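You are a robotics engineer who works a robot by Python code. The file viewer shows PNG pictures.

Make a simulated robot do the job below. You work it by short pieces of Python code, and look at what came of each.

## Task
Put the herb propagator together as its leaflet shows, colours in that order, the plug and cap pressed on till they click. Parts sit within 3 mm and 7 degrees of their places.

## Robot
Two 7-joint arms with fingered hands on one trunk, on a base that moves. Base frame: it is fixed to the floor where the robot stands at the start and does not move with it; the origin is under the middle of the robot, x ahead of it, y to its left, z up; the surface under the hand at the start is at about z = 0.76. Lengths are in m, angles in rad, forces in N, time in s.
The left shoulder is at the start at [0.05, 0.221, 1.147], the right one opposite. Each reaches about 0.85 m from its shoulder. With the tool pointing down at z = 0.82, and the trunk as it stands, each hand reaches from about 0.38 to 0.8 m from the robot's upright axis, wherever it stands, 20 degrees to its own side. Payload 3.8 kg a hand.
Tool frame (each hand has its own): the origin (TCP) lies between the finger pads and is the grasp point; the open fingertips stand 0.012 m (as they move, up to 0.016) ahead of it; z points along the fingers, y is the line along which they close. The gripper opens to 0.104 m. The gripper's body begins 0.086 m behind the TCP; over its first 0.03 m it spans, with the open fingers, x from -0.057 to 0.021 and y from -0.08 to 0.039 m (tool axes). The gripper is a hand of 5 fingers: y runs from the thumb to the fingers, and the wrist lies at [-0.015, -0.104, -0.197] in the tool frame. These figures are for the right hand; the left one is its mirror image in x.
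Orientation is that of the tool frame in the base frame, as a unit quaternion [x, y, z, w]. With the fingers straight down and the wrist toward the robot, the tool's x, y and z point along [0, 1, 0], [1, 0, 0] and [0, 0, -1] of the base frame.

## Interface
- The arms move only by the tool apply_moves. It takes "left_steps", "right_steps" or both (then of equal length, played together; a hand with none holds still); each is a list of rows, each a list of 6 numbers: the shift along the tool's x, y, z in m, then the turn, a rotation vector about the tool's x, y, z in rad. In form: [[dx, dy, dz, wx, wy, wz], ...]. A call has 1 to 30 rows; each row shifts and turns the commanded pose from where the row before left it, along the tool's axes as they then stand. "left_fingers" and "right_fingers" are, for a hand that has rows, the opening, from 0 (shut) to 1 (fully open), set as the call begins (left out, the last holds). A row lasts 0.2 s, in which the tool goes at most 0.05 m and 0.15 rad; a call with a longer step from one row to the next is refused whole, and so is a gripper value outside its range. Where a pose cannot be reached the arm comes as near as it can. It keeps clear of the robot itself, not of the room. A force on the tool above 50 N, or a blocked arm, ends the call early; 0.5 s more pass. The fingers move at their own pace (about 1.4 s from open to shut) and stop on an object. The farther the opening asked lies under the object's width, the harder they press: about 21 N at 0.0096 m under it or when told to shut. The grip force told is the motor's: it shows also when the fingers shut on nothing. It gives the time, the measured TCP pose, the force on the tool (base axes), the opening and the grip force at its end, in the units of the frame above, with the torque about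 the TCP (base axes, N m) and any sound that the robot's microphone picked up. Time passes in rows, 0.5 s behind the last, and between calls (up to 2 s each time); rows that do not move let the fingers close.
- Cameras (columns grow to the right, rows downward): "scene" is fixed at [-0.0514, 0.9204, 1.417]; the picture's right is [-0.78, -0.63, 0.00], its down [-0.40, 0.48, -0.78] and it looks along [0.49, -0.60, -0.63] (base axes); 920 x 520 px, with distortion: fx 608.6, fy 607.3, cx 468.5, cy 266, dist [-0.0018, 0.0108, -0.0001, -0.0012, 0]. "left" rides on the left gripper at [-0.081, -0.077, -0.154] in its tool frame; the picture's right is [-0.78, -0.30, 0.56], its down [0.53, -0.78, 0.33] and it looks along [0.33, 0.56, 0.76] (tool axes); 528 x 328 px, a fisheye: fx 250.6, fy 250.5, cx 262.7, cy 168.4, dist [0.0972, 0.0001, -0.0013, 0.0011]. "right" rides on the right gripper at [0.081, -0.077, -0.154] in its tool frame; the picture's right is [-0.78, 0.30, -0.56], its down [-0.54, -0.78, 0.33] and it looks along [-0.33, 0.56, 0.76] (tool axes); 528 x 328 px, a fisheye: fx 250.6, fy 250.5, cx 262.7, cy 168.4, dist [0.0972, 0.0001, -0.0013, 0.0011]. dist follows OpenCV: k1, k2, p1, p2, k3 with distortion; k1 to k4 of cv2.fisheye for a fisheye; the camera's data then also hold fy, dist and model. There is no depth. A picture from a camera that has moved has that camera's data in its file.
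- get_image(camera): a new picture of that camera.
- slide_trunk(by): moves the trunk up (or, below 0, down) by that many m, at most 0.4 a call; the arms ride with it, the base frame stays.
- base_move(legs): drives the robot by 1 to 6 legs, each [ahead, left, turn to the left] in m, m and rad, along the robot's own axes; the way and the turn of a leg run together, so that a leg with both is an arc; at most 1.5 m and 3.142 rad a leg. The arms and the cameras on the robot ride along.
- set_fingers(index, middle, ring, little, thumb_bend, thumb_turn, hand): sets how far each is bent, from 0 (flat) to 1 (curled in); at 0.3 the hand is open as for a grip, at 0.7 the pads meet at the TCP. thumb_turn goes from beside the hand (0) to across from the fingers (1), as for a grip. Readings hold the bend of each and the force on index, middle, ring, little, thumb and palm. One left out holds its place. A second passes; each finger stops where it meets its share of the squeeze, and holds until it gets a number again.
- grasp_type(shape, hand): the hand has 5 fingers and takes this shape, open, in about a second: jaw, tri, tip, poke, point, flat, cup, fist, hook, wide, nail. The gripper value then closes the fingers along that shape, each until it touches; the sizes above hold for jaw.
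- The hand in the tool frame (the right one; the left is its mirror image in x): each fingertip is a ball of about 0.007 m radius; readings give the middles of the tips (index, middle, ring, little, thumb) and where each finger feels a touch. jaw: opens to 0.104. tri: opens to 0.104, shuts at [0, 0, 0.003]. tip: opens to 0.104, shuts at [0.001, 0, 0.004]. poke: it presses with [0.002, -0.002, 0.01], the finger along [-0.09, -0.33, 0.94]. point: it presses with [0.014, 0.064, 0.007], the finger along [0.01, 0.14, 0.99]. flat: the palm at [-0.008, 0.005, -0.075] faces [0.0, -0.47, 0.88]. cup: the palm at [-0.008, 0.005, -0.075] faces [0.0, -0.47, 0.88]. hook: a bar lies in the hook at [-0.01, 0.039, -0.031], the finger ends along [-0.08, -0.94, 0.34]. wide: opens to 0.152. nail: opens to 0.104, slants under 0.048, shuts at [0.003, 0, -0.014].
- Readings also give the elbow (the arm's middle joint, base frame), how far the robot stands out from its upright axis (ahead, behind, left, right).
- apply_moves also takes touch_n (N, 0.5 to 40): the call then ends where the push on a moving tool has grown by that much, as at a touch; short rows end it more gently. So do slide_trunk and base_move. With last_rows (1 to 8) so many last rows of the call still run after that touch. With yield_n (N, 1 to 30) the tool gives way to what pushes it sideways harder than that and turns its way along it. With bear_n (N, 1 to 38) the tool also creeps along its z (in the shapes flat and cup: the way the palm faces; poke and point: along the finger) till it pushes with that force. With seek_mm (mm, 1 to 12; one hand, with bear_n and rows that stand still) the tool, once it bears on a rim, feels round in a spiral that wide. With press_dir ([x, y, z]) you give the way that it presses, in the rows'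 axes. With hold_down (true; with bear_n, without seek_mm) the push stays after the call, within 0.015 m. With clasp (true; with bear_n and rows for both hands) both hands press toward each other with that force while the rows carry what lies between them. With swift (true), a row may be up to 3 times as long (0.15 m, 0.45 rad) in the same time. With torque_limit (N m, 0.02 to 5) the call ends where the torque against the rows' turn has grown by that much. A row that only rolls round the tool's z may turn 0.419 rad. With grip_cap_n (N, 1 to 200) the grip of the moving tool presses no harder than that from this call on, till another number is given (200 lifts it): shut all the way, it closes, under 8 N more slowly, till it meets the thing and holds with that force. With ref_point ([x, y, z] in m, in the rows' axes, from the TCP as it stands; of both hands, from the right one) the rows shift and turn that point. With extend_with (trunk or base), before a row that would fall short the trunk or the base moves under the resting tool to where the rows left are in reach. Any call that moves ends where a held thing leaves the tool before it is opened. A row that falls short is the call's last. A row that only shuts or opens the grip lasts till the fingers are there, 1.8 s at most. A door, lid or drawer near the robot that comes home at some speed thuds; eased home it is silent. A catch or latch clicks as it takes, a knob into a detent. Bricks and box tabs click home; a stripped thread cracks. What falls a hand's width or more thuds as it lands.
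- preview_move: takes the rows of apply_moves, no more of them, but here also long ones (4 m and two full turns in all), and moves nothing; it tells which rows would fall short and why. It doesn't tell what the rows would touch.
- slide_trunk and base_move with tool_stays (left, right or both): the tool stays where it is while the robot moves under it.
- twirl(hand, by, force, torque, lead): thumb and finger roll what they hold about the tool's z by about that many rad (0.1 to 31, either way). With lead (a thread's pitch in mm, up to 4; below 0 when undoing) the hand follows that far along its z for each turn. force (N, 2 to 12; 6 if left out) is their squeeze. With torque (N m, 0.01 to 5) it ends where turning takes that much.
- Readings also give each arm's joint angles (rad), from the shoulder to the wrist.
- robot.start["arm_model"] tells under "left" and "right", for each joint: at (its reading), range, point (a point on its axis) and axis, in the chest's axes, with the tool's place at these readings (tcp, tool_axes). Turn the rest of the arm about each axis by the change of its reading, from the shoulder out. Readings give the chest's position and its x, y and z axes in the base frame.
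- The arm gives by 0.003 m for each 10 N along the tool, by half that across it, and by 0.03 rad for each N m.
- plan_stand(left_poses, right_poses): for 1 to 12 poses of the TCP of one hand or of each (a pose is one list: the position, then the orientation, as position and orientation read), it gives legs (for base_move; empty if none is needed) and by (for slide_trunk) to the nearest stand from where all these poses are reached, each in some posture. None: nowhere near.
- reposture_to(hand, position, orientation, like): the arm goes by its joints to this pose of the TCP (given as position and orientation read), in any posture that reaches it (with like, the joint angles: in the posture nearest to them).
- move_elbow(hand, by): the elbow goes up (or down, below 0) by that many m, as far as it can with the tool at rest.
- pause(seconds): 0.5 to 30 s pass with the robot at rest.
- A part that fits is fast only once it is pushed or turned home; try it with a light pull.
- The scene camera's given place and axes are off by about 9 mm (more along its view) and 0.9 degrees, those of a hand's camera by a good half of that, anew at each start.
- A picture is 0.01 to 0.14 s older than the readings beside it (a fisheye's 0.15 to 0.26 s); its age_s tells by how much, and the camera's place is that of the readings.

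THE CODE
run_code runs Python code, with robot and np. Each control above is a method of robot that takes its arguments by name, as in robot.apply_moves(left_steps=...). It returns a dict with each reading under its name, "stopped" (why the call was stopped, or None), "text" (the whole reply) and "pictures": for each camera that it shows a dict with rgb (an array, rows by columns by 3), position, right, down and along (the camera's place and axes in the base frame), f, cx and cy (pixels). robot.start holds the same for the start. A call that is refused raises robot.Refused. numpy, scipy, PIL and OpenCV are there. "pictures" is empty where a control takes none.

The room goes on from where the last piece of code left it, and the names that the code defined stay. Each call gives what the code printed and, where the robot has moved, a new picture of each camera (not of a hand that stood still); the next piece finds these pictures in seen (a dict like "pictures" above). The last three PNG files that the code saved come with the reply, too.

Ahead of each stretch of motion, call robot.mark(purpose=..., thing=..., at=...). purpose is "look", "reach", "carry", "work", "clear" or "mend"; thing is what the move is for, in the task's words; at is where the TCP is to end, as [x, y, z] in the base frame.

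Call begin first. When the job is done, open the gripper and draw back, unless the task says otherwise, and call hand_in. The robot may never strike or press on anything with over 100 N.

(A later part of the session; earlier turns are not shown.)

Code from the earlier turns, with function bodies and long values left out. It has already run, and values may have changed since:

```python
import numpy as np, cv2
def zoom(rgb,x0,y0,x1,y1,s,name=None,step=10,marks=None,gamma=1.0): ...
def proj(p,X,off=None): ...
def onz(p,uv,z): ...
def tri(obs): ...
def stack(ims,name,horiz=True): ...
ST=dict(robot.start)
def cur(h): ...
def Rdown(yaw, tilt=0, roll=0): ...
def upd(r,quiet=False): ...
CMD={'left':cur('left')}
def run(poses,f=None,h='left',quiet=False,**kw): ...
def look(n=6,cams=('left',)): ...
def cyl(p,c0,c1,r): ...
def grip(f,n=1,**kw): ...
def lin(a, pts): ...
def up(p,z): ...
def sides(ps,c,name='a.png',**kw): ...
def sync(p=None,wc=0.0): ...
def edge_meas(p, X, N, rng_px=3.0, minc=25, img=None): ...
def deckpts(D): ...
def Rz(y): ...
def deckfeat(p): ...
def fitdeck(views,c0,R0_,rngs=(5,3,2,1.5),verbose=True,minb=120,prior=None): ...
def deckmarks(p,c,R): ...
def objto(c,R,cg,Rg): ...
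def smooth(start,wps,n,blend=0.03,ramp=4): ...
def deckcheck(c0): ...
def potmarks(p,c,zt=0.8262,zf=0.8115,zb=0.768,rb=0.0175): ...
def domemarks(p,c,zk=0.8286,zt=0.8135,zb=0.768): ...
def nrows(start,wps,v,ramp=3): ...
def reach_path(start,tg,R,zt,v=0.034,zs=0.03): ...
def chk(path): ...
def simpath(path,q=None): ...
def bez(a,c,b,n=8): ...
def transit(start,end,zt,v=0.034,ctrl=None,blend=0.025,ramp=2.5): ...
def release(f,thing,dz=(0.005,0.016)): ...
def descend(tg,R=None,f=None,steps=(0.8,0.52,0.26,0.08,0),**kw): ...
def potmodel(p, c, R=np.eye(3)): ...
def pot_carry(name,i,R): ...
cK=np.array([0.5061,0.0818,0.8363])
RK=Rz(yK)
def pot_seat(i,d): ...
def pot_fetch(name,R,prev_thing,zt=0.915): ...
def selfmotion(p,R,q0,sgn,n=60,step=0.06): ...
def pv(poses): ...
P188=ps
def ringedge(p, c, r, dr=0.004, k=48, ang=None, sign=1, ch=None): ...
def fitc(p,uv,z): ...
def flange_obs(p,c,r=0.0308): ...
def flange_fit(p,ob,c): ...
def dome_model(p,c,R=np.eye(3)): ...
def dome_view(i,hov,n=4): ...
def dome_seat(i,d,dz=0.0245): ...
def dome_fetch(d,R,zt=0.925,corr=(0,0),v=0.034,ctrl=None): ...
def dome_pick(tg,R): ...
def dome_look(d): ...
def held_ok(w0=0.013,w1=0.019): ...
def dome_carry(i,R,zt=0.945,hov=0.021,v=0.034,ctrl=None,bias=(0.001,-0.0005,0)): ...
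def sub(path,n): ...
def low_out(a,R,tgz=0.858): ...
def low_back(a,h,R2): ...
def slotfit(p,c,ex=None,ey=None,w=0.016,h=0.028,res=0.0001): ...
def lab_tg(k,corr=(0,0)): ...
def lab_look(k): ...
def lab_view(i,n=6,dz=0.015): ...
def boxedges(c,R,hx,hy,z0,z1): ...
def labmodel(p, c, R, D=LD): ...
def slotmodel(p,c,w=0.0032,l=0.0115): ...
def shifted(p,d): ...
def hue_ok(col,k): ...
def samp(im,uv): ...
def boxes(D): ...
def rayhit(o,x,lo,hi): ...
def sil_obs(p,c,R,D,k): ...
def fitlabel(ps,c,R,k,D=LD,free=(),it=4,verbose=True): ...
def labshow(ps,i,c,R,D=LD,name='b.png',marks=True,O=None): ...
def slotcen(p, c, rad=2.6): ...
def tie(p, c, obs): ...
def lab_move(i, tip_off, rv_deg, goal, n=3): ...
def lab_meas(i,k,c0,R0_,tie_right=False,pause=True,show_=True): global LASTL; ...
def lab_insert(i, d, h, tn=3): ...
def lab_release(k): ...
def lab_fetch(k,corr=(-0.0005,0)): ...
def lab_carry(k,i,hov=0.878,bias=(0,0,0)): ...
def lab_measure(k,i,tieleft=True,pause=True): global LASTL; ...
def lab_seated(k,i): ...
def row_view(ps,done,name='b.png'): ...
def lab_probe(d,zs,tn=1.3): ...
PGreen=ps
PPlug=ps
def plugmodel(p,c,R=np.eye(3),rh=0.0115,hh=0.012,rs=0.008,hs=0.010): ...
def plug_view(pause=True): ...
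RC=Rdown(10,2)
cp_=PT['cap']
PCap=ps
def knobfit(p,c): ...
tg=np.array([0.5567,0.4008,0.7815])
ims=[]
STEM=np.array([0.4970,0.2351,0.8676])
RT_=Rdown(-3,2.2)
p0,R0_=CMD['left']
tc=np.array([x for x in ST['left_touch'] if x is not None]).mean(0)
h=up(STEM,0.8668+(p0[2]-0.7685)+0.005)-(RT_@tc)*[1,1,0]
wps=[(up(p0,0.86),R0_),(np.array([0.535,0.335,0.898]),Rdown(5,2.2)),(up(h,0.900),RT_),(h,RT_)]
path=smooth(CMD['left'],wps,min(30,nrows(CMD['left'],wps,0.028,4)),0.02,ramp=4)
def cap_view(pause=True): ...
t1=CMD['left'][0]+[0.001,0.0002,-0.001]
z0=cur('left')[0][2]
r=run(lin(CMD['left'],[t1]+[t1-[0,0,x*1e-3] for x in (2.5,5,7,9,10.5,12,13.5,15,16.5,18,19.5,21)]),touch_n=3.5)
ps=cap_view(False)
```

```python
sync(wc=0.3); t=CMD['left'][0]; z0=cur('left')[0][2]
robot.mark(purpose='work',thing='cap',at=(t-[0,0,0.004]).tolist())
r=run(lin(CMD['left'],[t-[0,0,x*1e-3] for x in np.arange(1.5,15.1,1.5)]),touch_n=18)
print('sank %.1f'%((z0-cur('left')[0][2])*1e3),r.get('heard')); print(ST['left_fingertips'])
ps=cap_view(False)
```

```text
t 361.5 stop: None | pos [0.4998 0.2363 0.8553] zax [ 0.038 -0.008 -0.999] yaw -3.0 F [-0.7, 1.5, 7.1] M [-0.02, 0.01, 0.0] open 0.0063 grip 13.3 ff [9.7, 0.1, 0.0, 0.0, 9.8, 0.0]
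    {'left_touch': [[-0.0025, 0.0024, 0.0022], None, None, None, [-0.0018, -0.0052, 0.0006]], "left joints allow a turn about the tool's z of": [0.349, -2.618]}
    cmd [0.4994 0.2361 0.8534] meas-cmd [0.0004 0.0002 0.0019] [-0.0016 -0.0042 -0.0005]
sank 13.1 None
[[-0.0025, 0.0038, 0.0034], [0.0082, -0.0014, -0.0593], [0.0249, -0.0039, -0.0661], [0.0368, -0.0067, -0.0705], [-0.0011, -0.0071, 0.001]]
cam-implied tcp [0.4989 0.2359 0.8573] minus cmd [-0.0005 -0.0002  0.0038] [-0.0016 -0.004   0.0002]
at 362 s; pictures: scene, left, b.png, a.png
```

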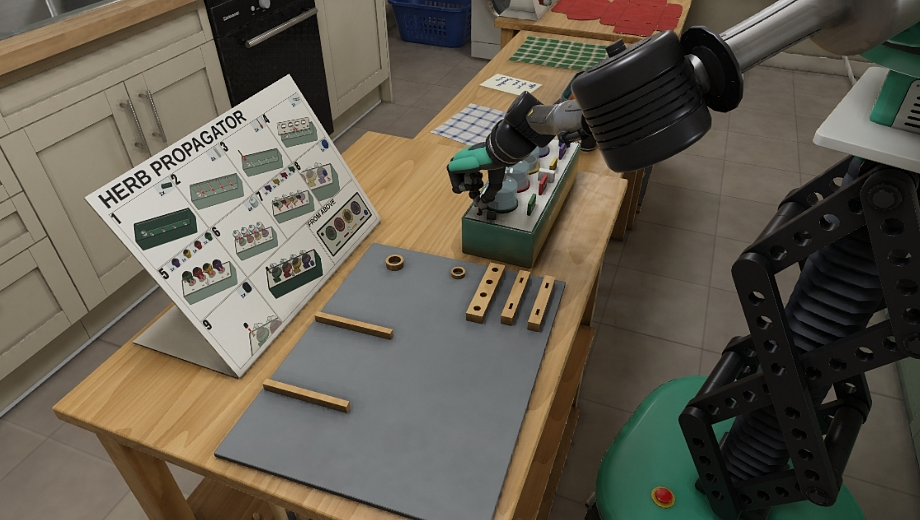

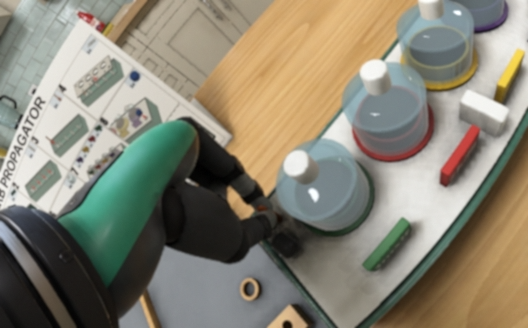

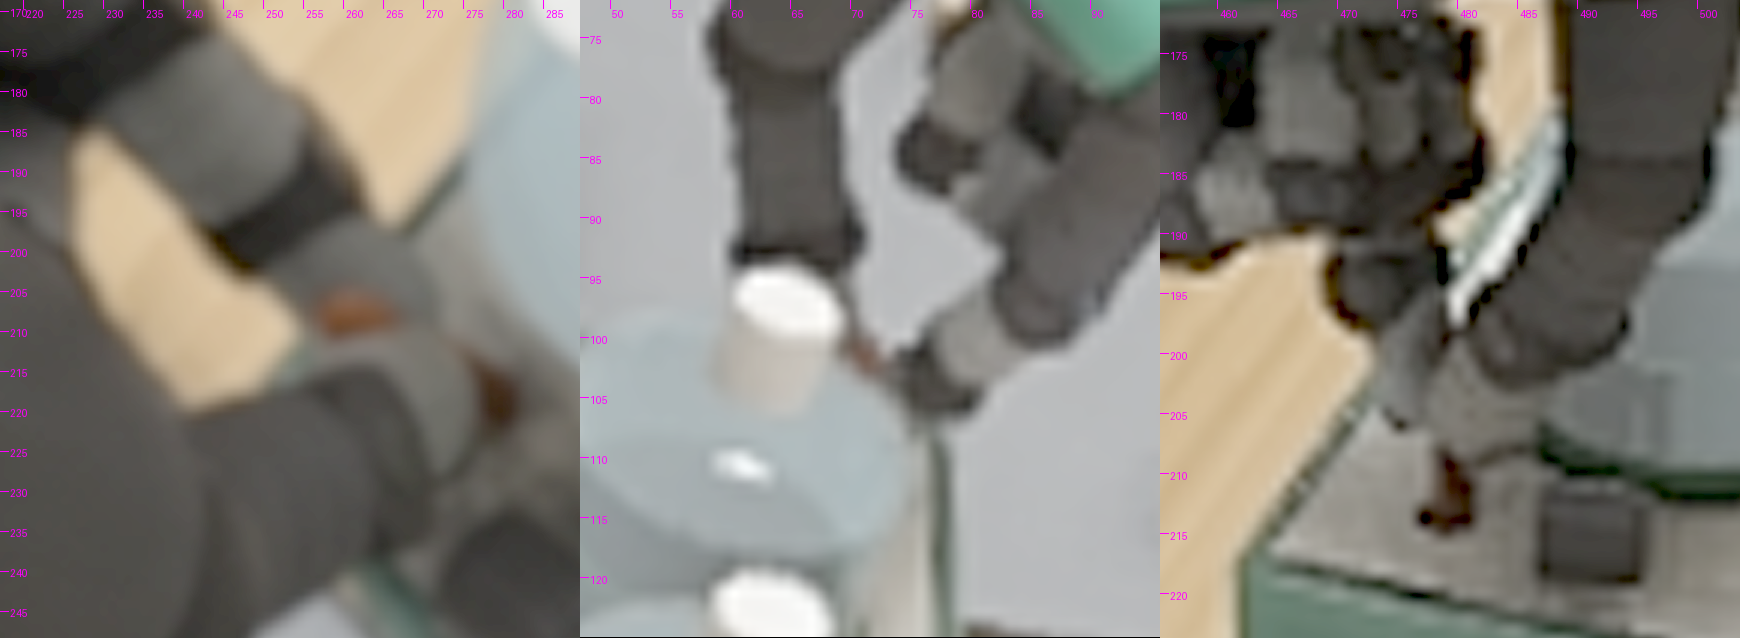

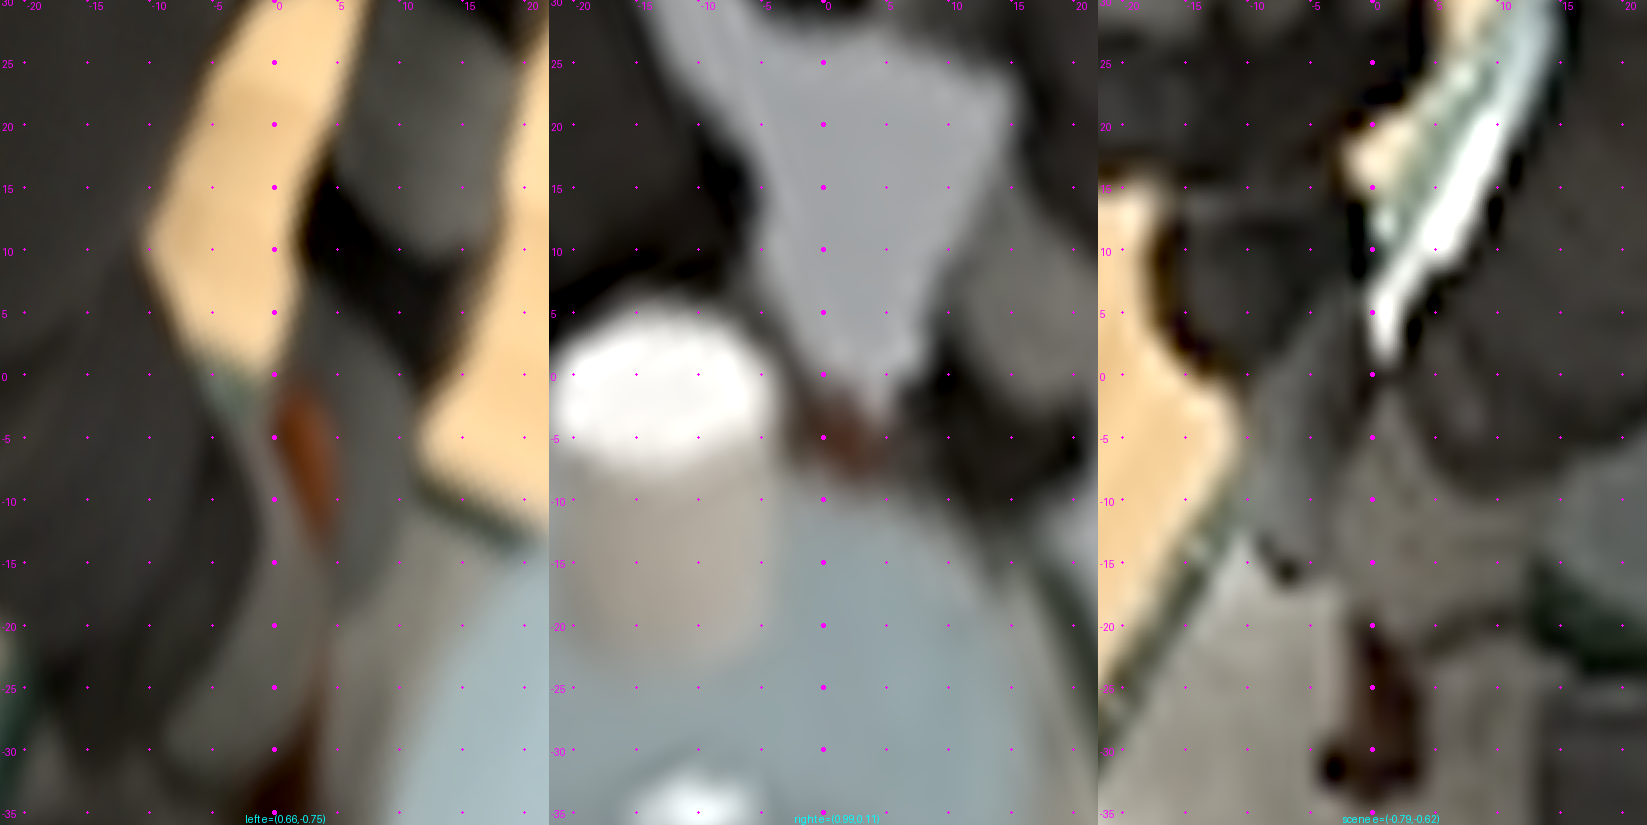

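```python
ps=look(8,('left','right','scene'))
print(ST['t'])
ims=[zoom(ps[0]['rgb'],240,180,340,290,7,gamma=0.5),zoom(ps[2]['rgb'],455,180,545,245,11,gamma=0.6)]
stack(ims,'a.png')
_=zoom(ps[1]['rgb'],10,70,95,135,12,'b.png',gamma=0.7)
```

```text
cam-implied tcp [0.4989 0.2359 0.8573] minus cmd [-0.0005 -0.0002  0.0038] [-0.0016 -0.004   0.0002]
361.5
at 362 s; pictures: a.png, b.png
```

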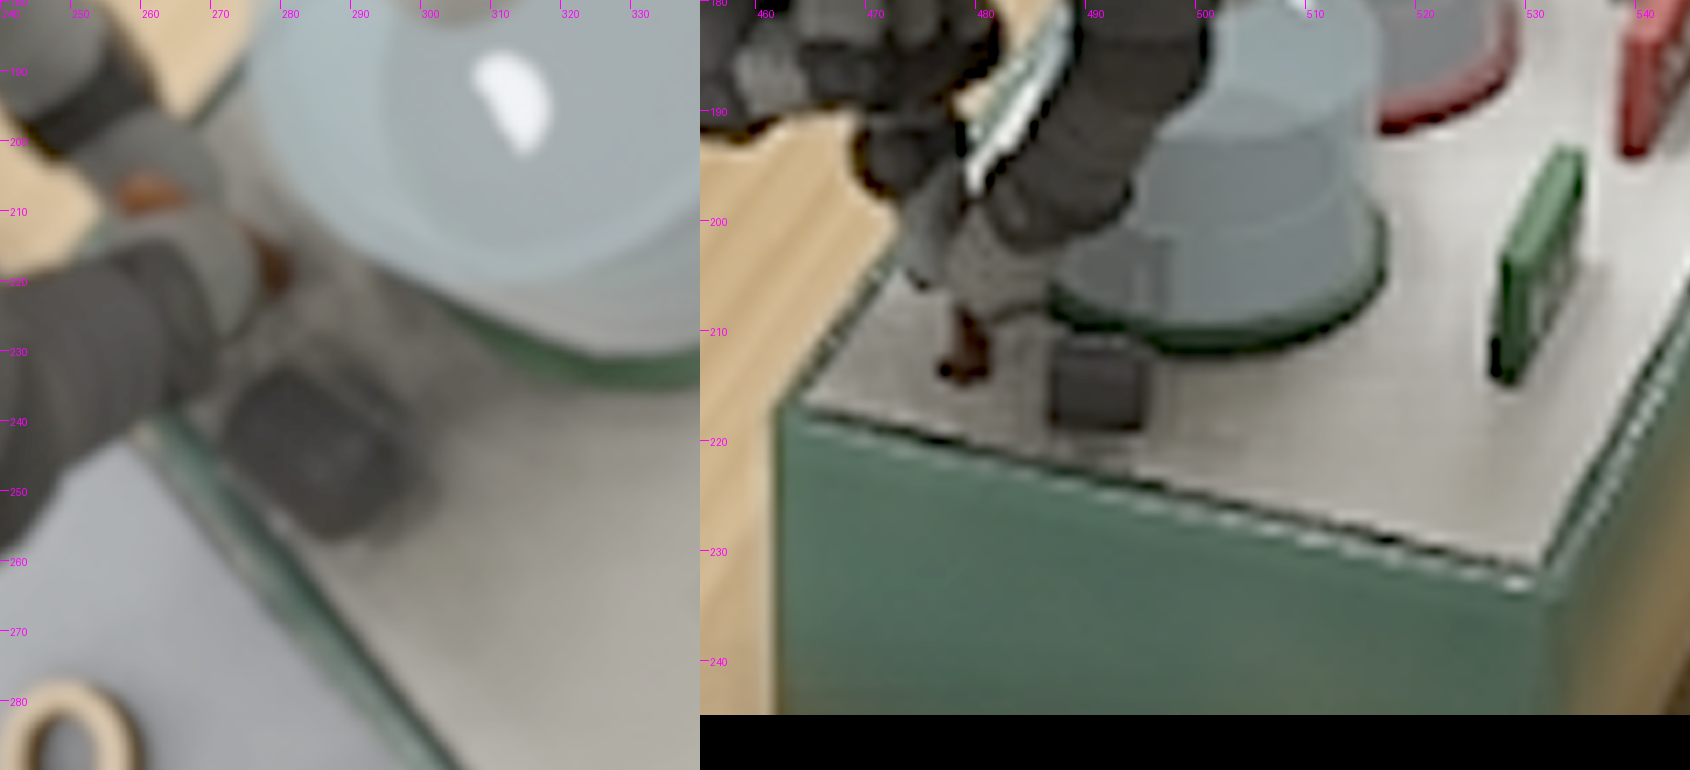

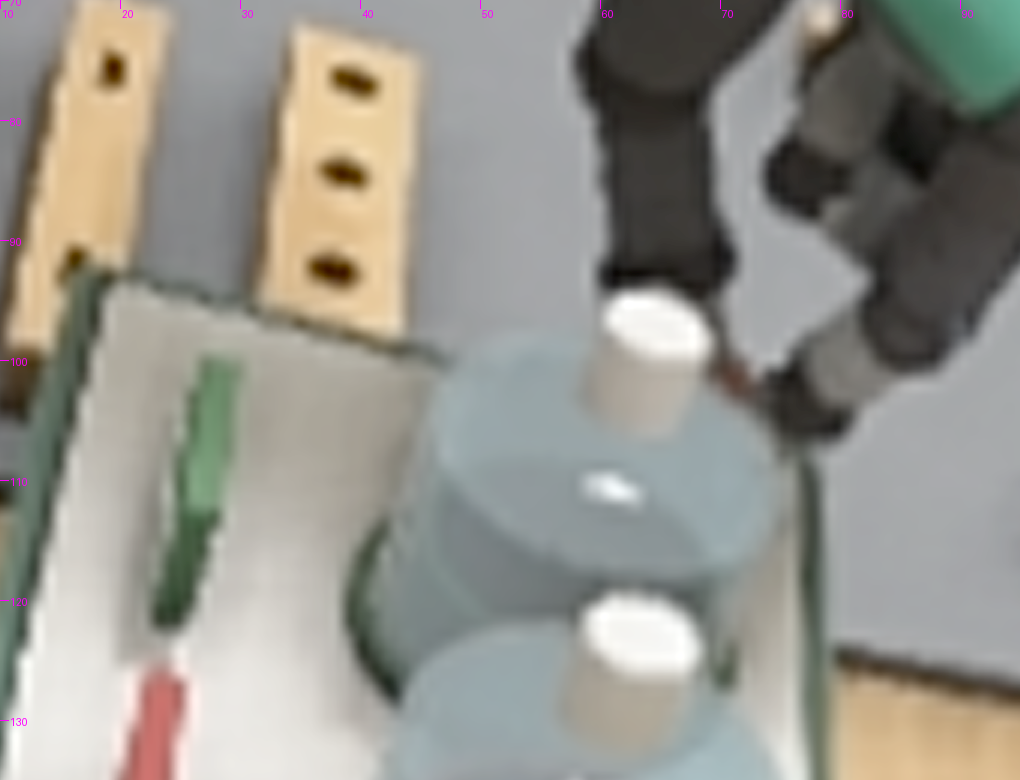

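```python
PF=ps
X=tri([(ps[0],(285.3,245)),(ps[2],(491.1,215.0))]); print(X,RK.T@(X-cK))
for p,uv in ((ps[0],(285.3,245)),(ps[2],(491.1,215.0))):
    x=onz(p,np.array(uv),0.8438); print(p['cam'],x,RK.T@(x-cK))
def capl(p,c,yaw,r=0.007,L=0.0152):
    a=np.array([np.cos(np.radians(yaw)),np.sin(np.radians(yaw)),0]); return cyl(p,c+a*L/2,c-a*L/2,r)
c=up(X,0.8438)
ims=[]
for yaw in (18,38):
    ims.append(stack([zoom(ps[0]['rgb'],260,220,310,270,12,gamma=0.5,marks=capl(ps[0],c,yaw)),zoom(ps[2]['rgb'],476,200,506,230,20,gamma=0.6,marks=capl(ps[2],c,yaw))],'a.png'))
stack(ims,'a.png',False)
t,R=cur('left'); print('cap in tool',R.T@(c-t))
```

```text
[0.4713 0.2341 0.8436] [0.0141 0.1556 0.0073]
left [0.4707 0.2338 0.8438] [0.0134 0.1555 0.0075]
scene [0.4718 0.2342 0.8438] [0.0147 0.1555 0.0075]
cap in tool [-0.0036 -0.0288  0.0104]
at 362 s; pictures: a.png
```

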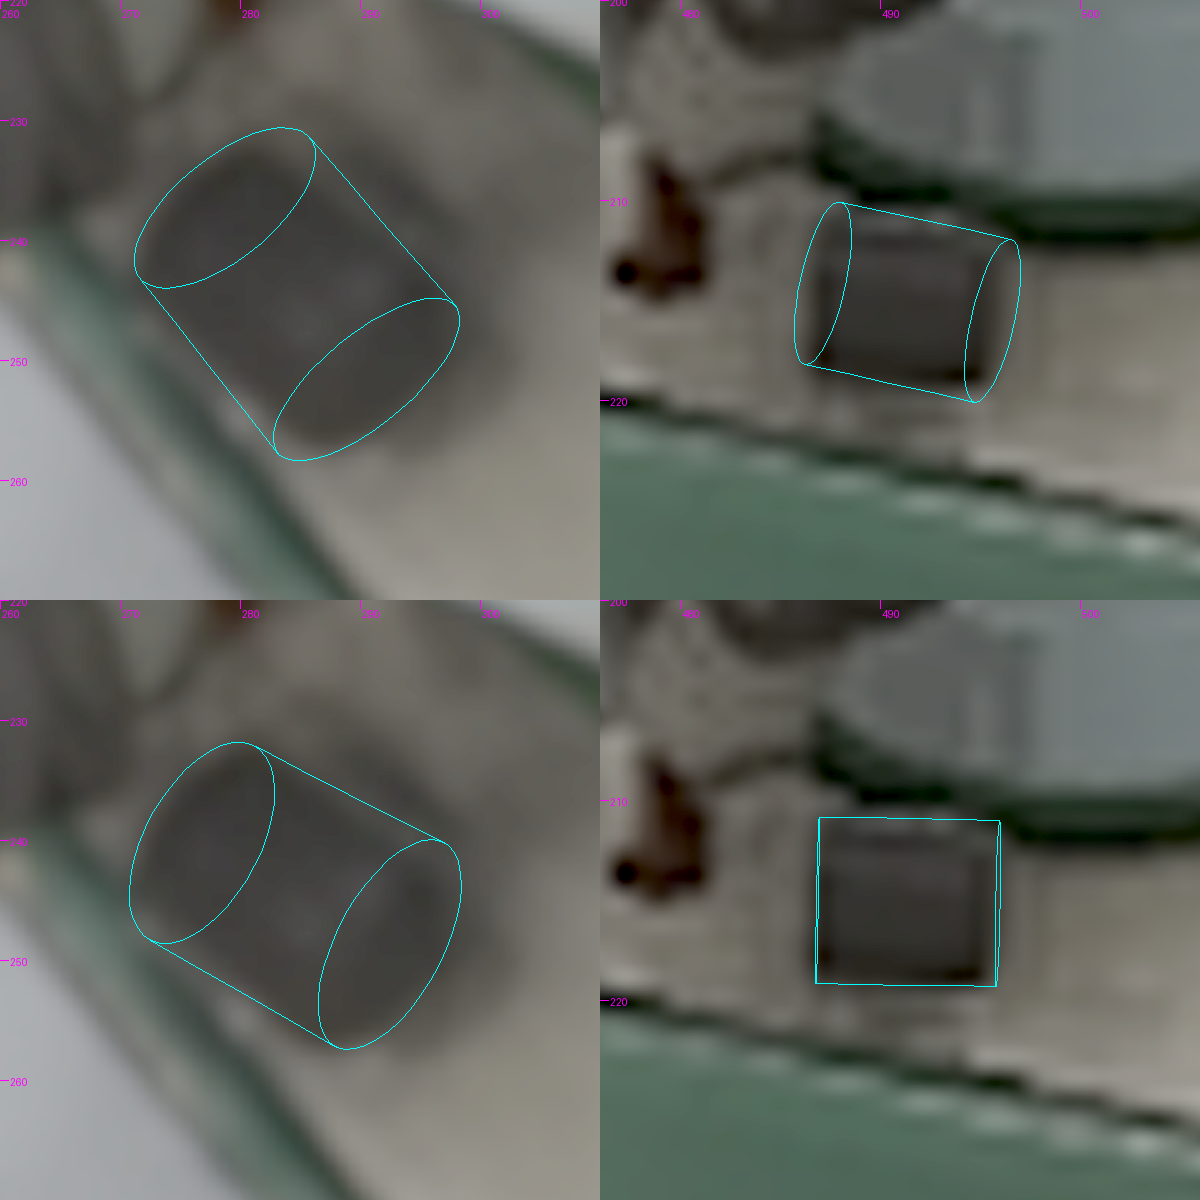

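```python
sync(wc=0.0); p0,R0_=CMD['left']; print(p0)
CMD['left']=(np.array([p0[0],p0[1],0.8534]),R0_); p0=CMD['left'][0]
robot.mark(purpose='mend',thing='cap',at=(p0+[0,0,0.036]).tolist())
r=run(lin(CMD['left'],[p0+[0,0,z] for z in (0.001,0.002,0.003,0.006,0.014,0.026,0.034,0.036)]),f=0.115)
upd(robot.pause(seconds=0.5),True)
ps=look(16,('left','right','scene')); PF2=ps
def enh(p,x0,y0,x1,y1,s,lo=None,hi=None,marks=None):
    im=p['rgb'].astype(np.float32); sub_=im[int(y0):int(y1),int(x0):int(x1)]
    lo=np.percentile(sub_,0.5) if lo is None else lo; hi=lo+45 if hi is None else hi
    return zoom((np.clip((im-lo)/(hi-lo),0,1)*255).astype(np.uint8),x0,y0,x1,y1,s,step=5,marks=marks)
ims=[]
for p,s in ((ps[0],13),(ps[2],20)):
    u=proj(p,c); hw=330/s
    ims.append(stack([zoom(p['rgb'],u[0]-hw,u[1]-hw*0.8,u[0]+hw,u[1]+hw*0.8,s,gamma=0.55,step=5,marks=capl(p,c,34)),enh(p,u[0]-hw,u[1]-hw*0.8,u[0]+hw,u[1]+hw*0.8,s)],'a.png',False))
stack(ims,'a.png')
_=sides(ps,STEM,'b.png',w=0.044,z0=-0.036,z1=0.03,res=0.00012)
```

```text
[0.4993 0.2361 0.8563]
t 365.7 stop: None | pos [0.4993 0.2359 0.8886] zax [ 0.035 -0.002 -0.999] yaw -3.0 F [0.5, 0.6, 0.3] M [-0.02, -0.03, -0.02] open 0.0135 grip 0.0 ff [0.1, 0.0, 0.0, 0.0, 0.0, 0.1]
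    {"left joints allow a turn about the tool's z of": [0.349, -2.967]}
    cmd [0.4993 0.2361 0.8894] meas-cmd [-0.     -0.0002 -0.0008] [ 0.0058  0.0026 -0.0003]
cam-implied tcp [0.4978 0.2364 0.8893] minus cmd [-0.0015  0.0003 -0.0001] [0.0065 0.0051 0.0002]
at 366 s; pictures: scene, left, a.png, b.png
```

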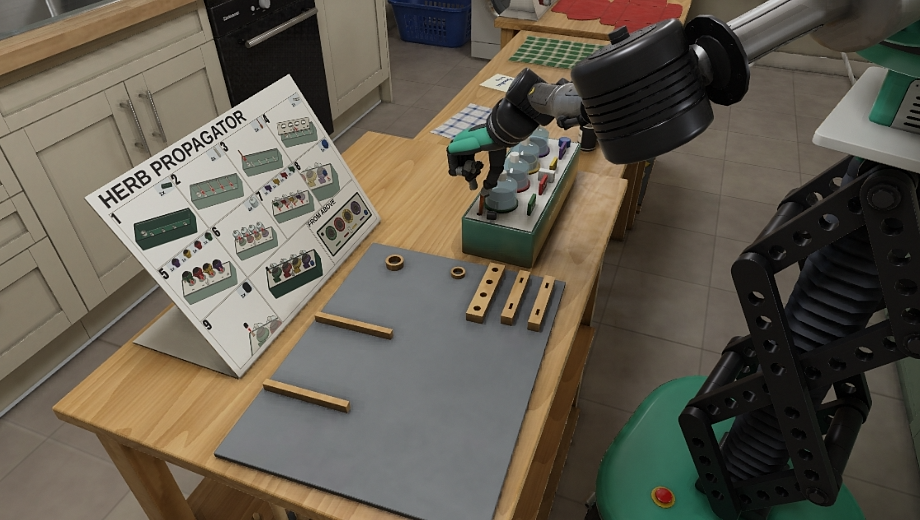

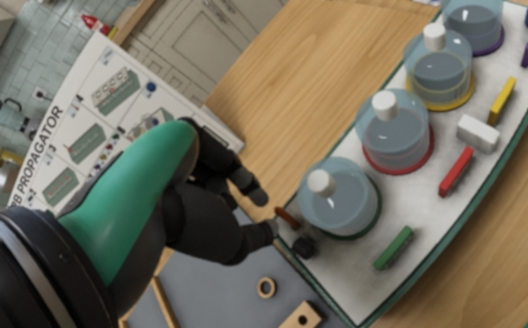

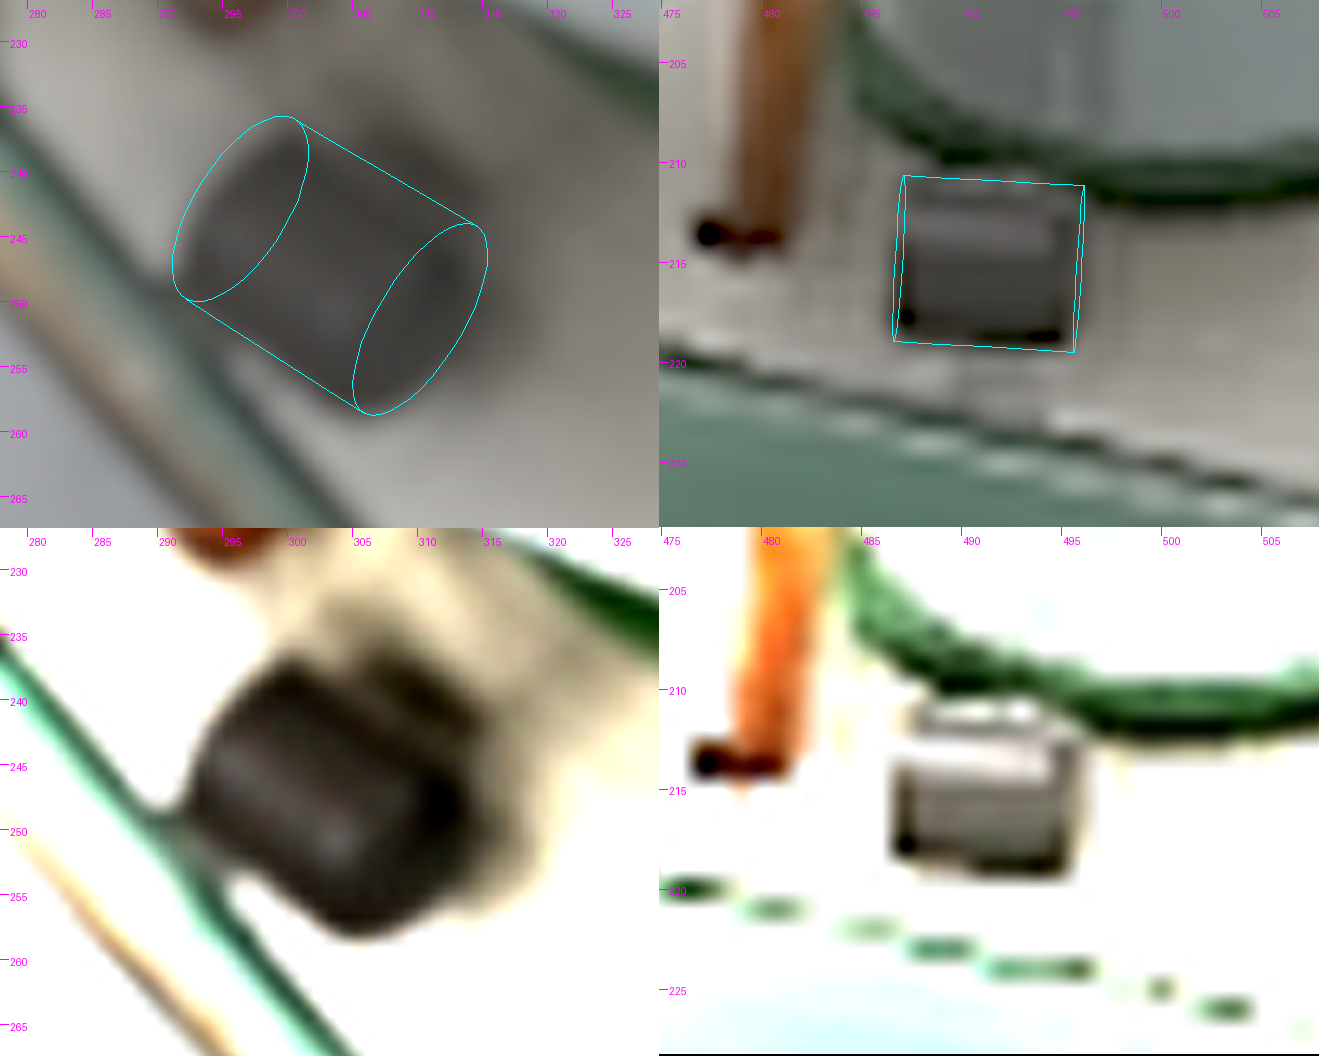

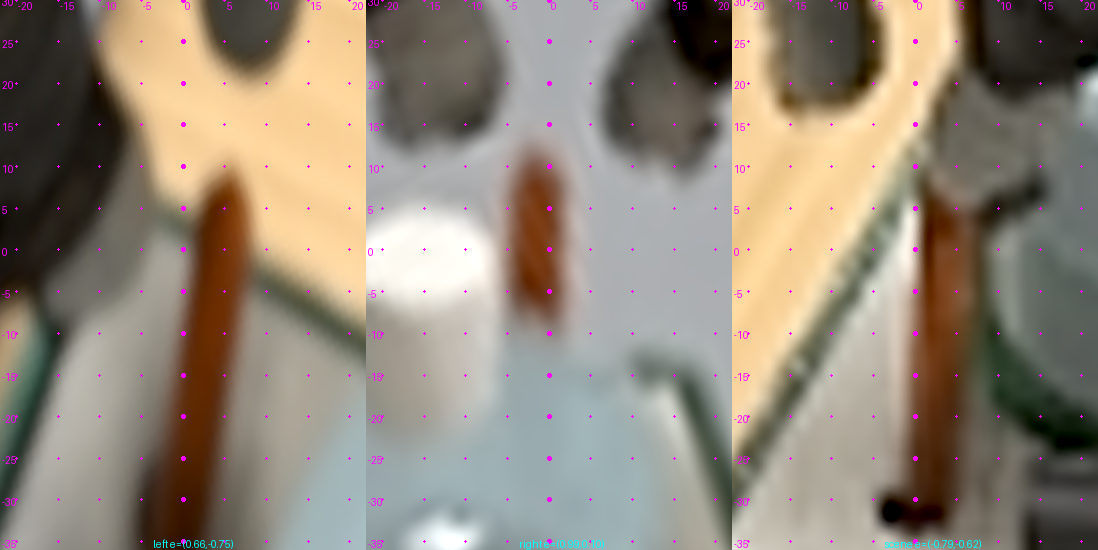

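```python
from PIL import Image
PA=look(8,('left','right','scene'))
print(type(PA), PA.keys() if isinstance(PA,dict) else len(PA))
pl=PA['left'] if isinstance(PA,dict) else PA[0]
pr=PA['right'] if isinstance(PA,dict) else PA[1]
psn=PA['scene'] if isinstance(PA,dict) else PA[2]
Image.fromarray(np.clip(pl['rgb'],0,255).astype(np.uint8)).resize((1584,984),Image.BICUBIC).save('l.png')
Image.fromarray(np.clip(pr['rgb'],0,255).astype(np.uint8)).resize((1584,984),Image.BICUBIC).save('r.png')
Image.fromarray(np.clip(psn['rgb'],0,255).astype(np.uint8)).resize((1840,1040),Image.BICUBIC).save('s.png')
```

```text
cam-implied tcp [0.4978 0.2364 0.8893] minus cmd [-0.0015  0.0003 -0.0001] [0.0065 0.0051 0.0002]
<class 'list'> 3
at 366 s; pictures: l.png, r.png, s.png
```

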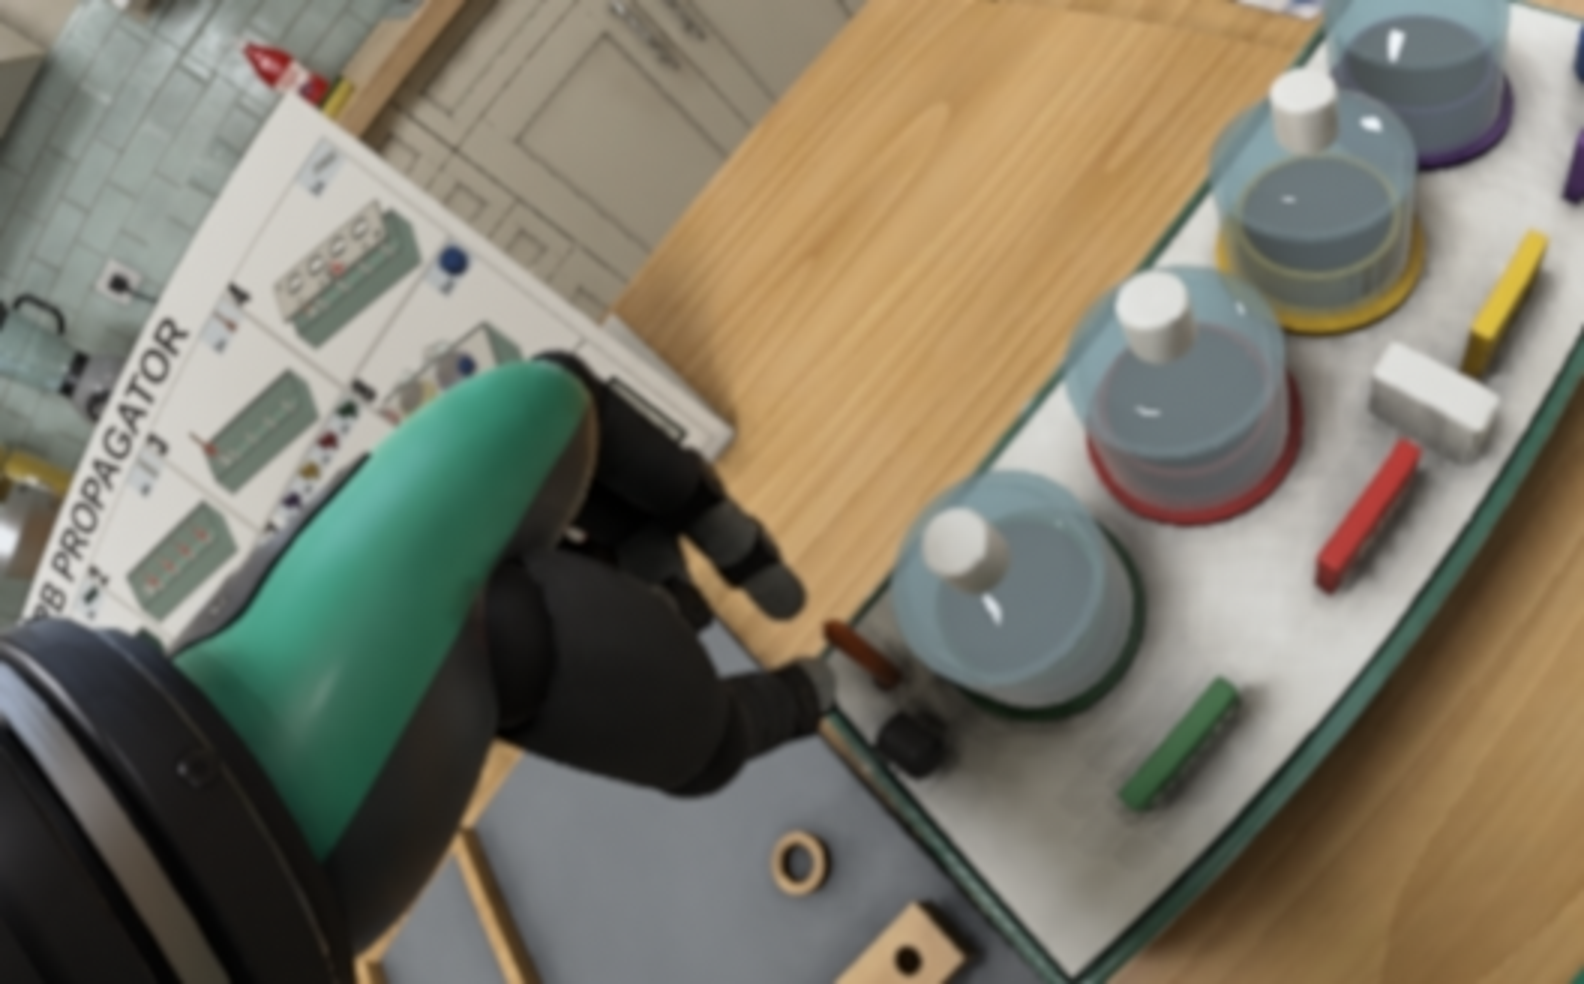

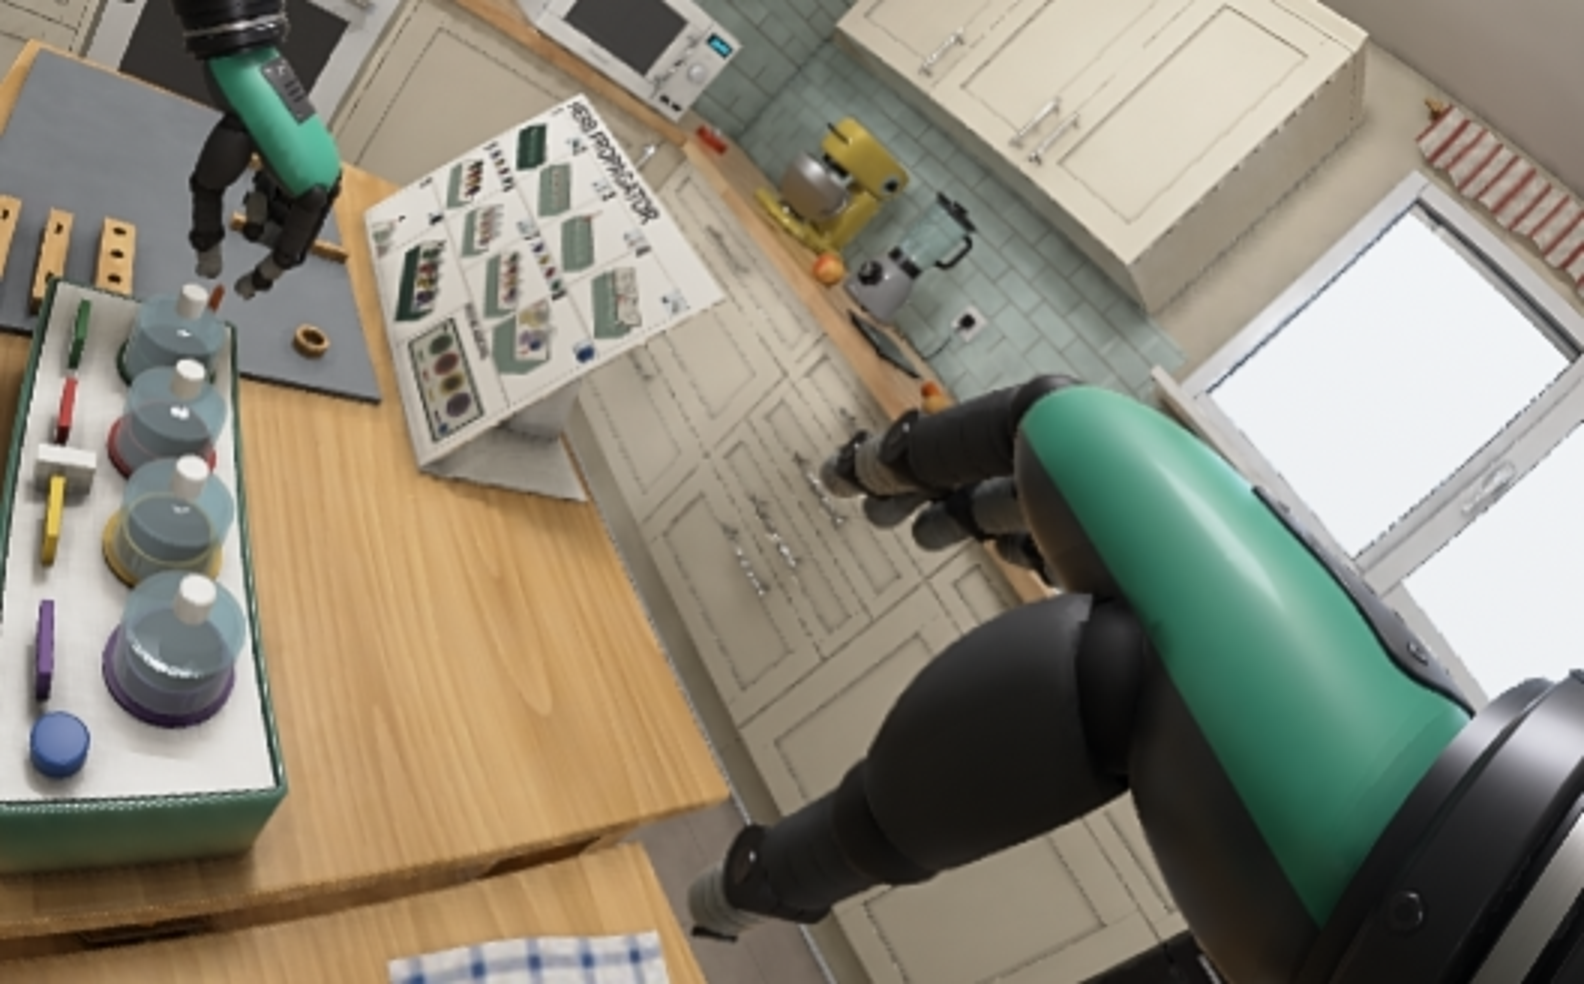

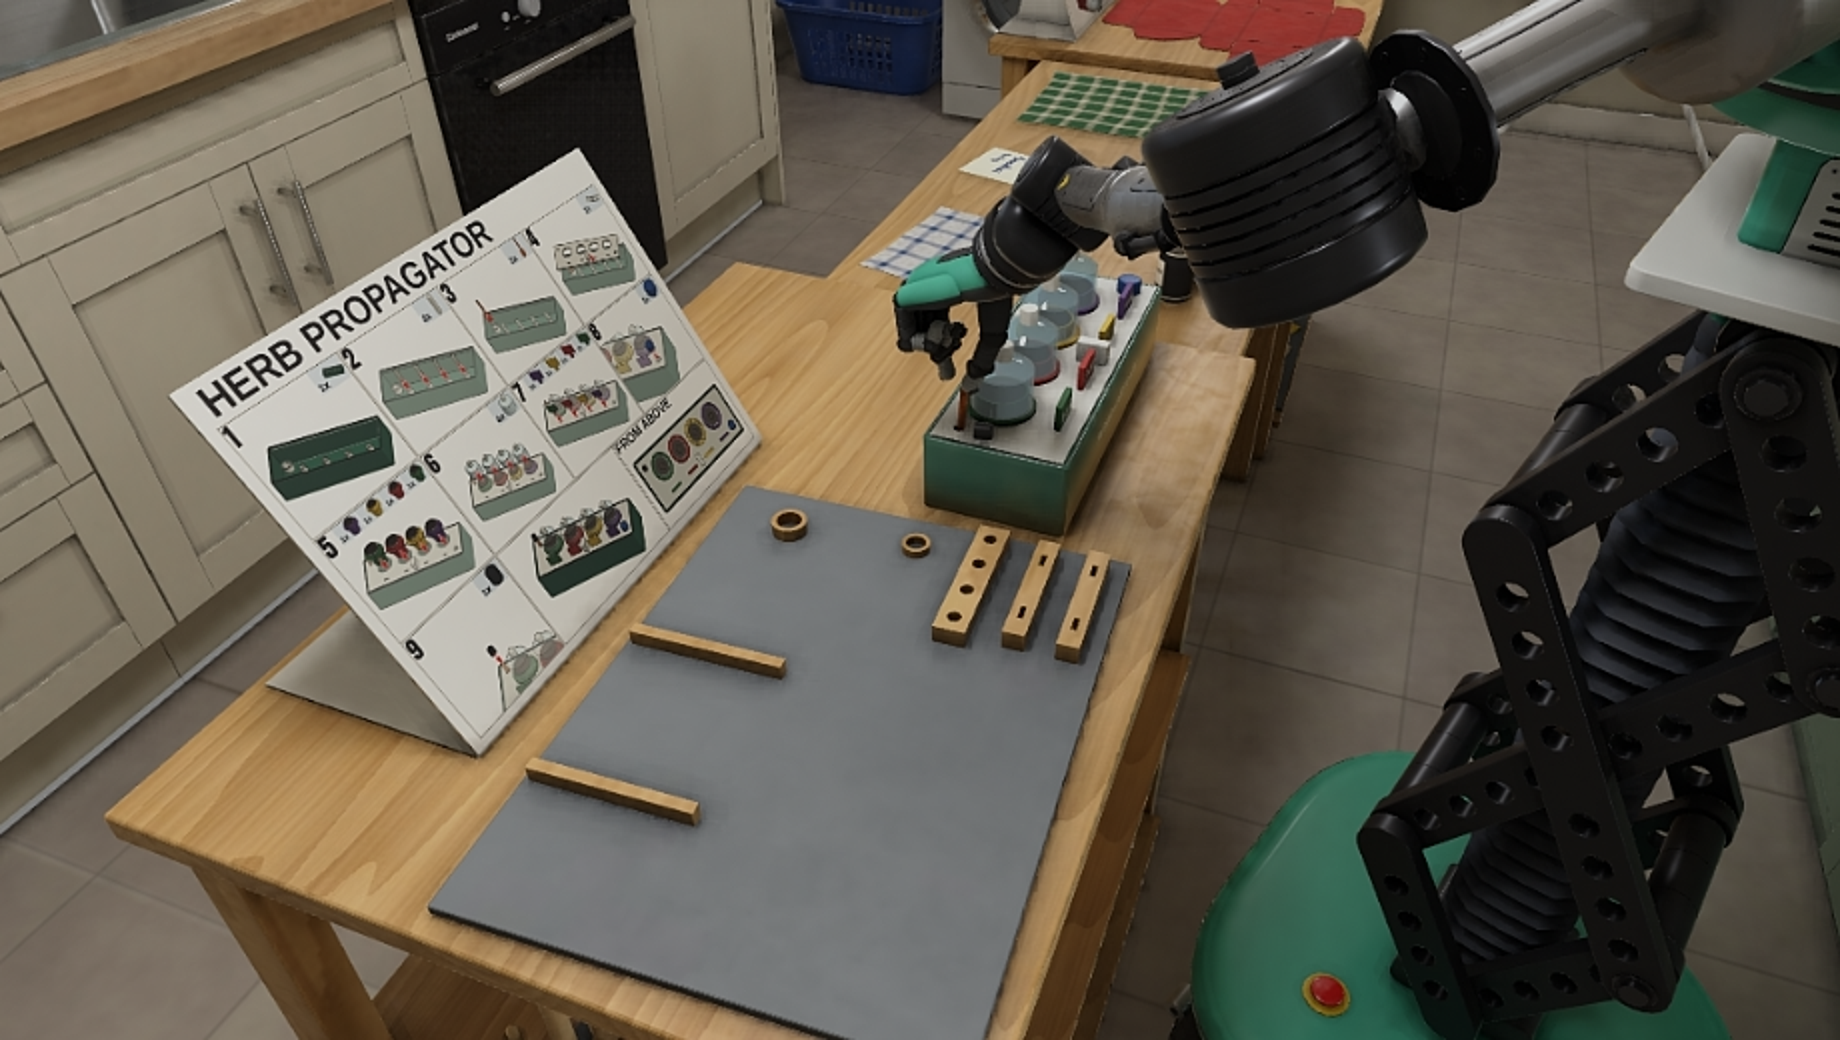

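```python
print(c, STEM)
ims=[]
for p,s in zip(PA,(10,14,16)):
    u=proj(p,STEM+[-0.008,0,-0.012]); hw=330/s
    m=cyl(p,up(STEM,0.8363),STEM,0.00325)
    ims.append(zoom(p['rgb'],u[0]-hw,u[1]-hw*1.1,u[0]+hw,u[1]+hw*1.1,s,gamma=0.55,step=5,marks=m))
stack(ims,'a.png')
ims=[]
for p,s in zip((PA[0],PA[2]),(22,40)):
    u=proj(p,c); hw=440/s
    ims.append(enh(p,u[0]-hw,u[1]-hw,u[0]+hw,u[1]+hw,s))
stack(ims,'b.png')
sides(PA,STEM,'c.png',w=0.044,z0=-0.036,z1=0.03,res=0.00008)
```

```text
[0.4713 0.2341 0.8438] [0.497  0.2351 0.8676]
at 366 s; pictures: a.png, b.png, c.png
```

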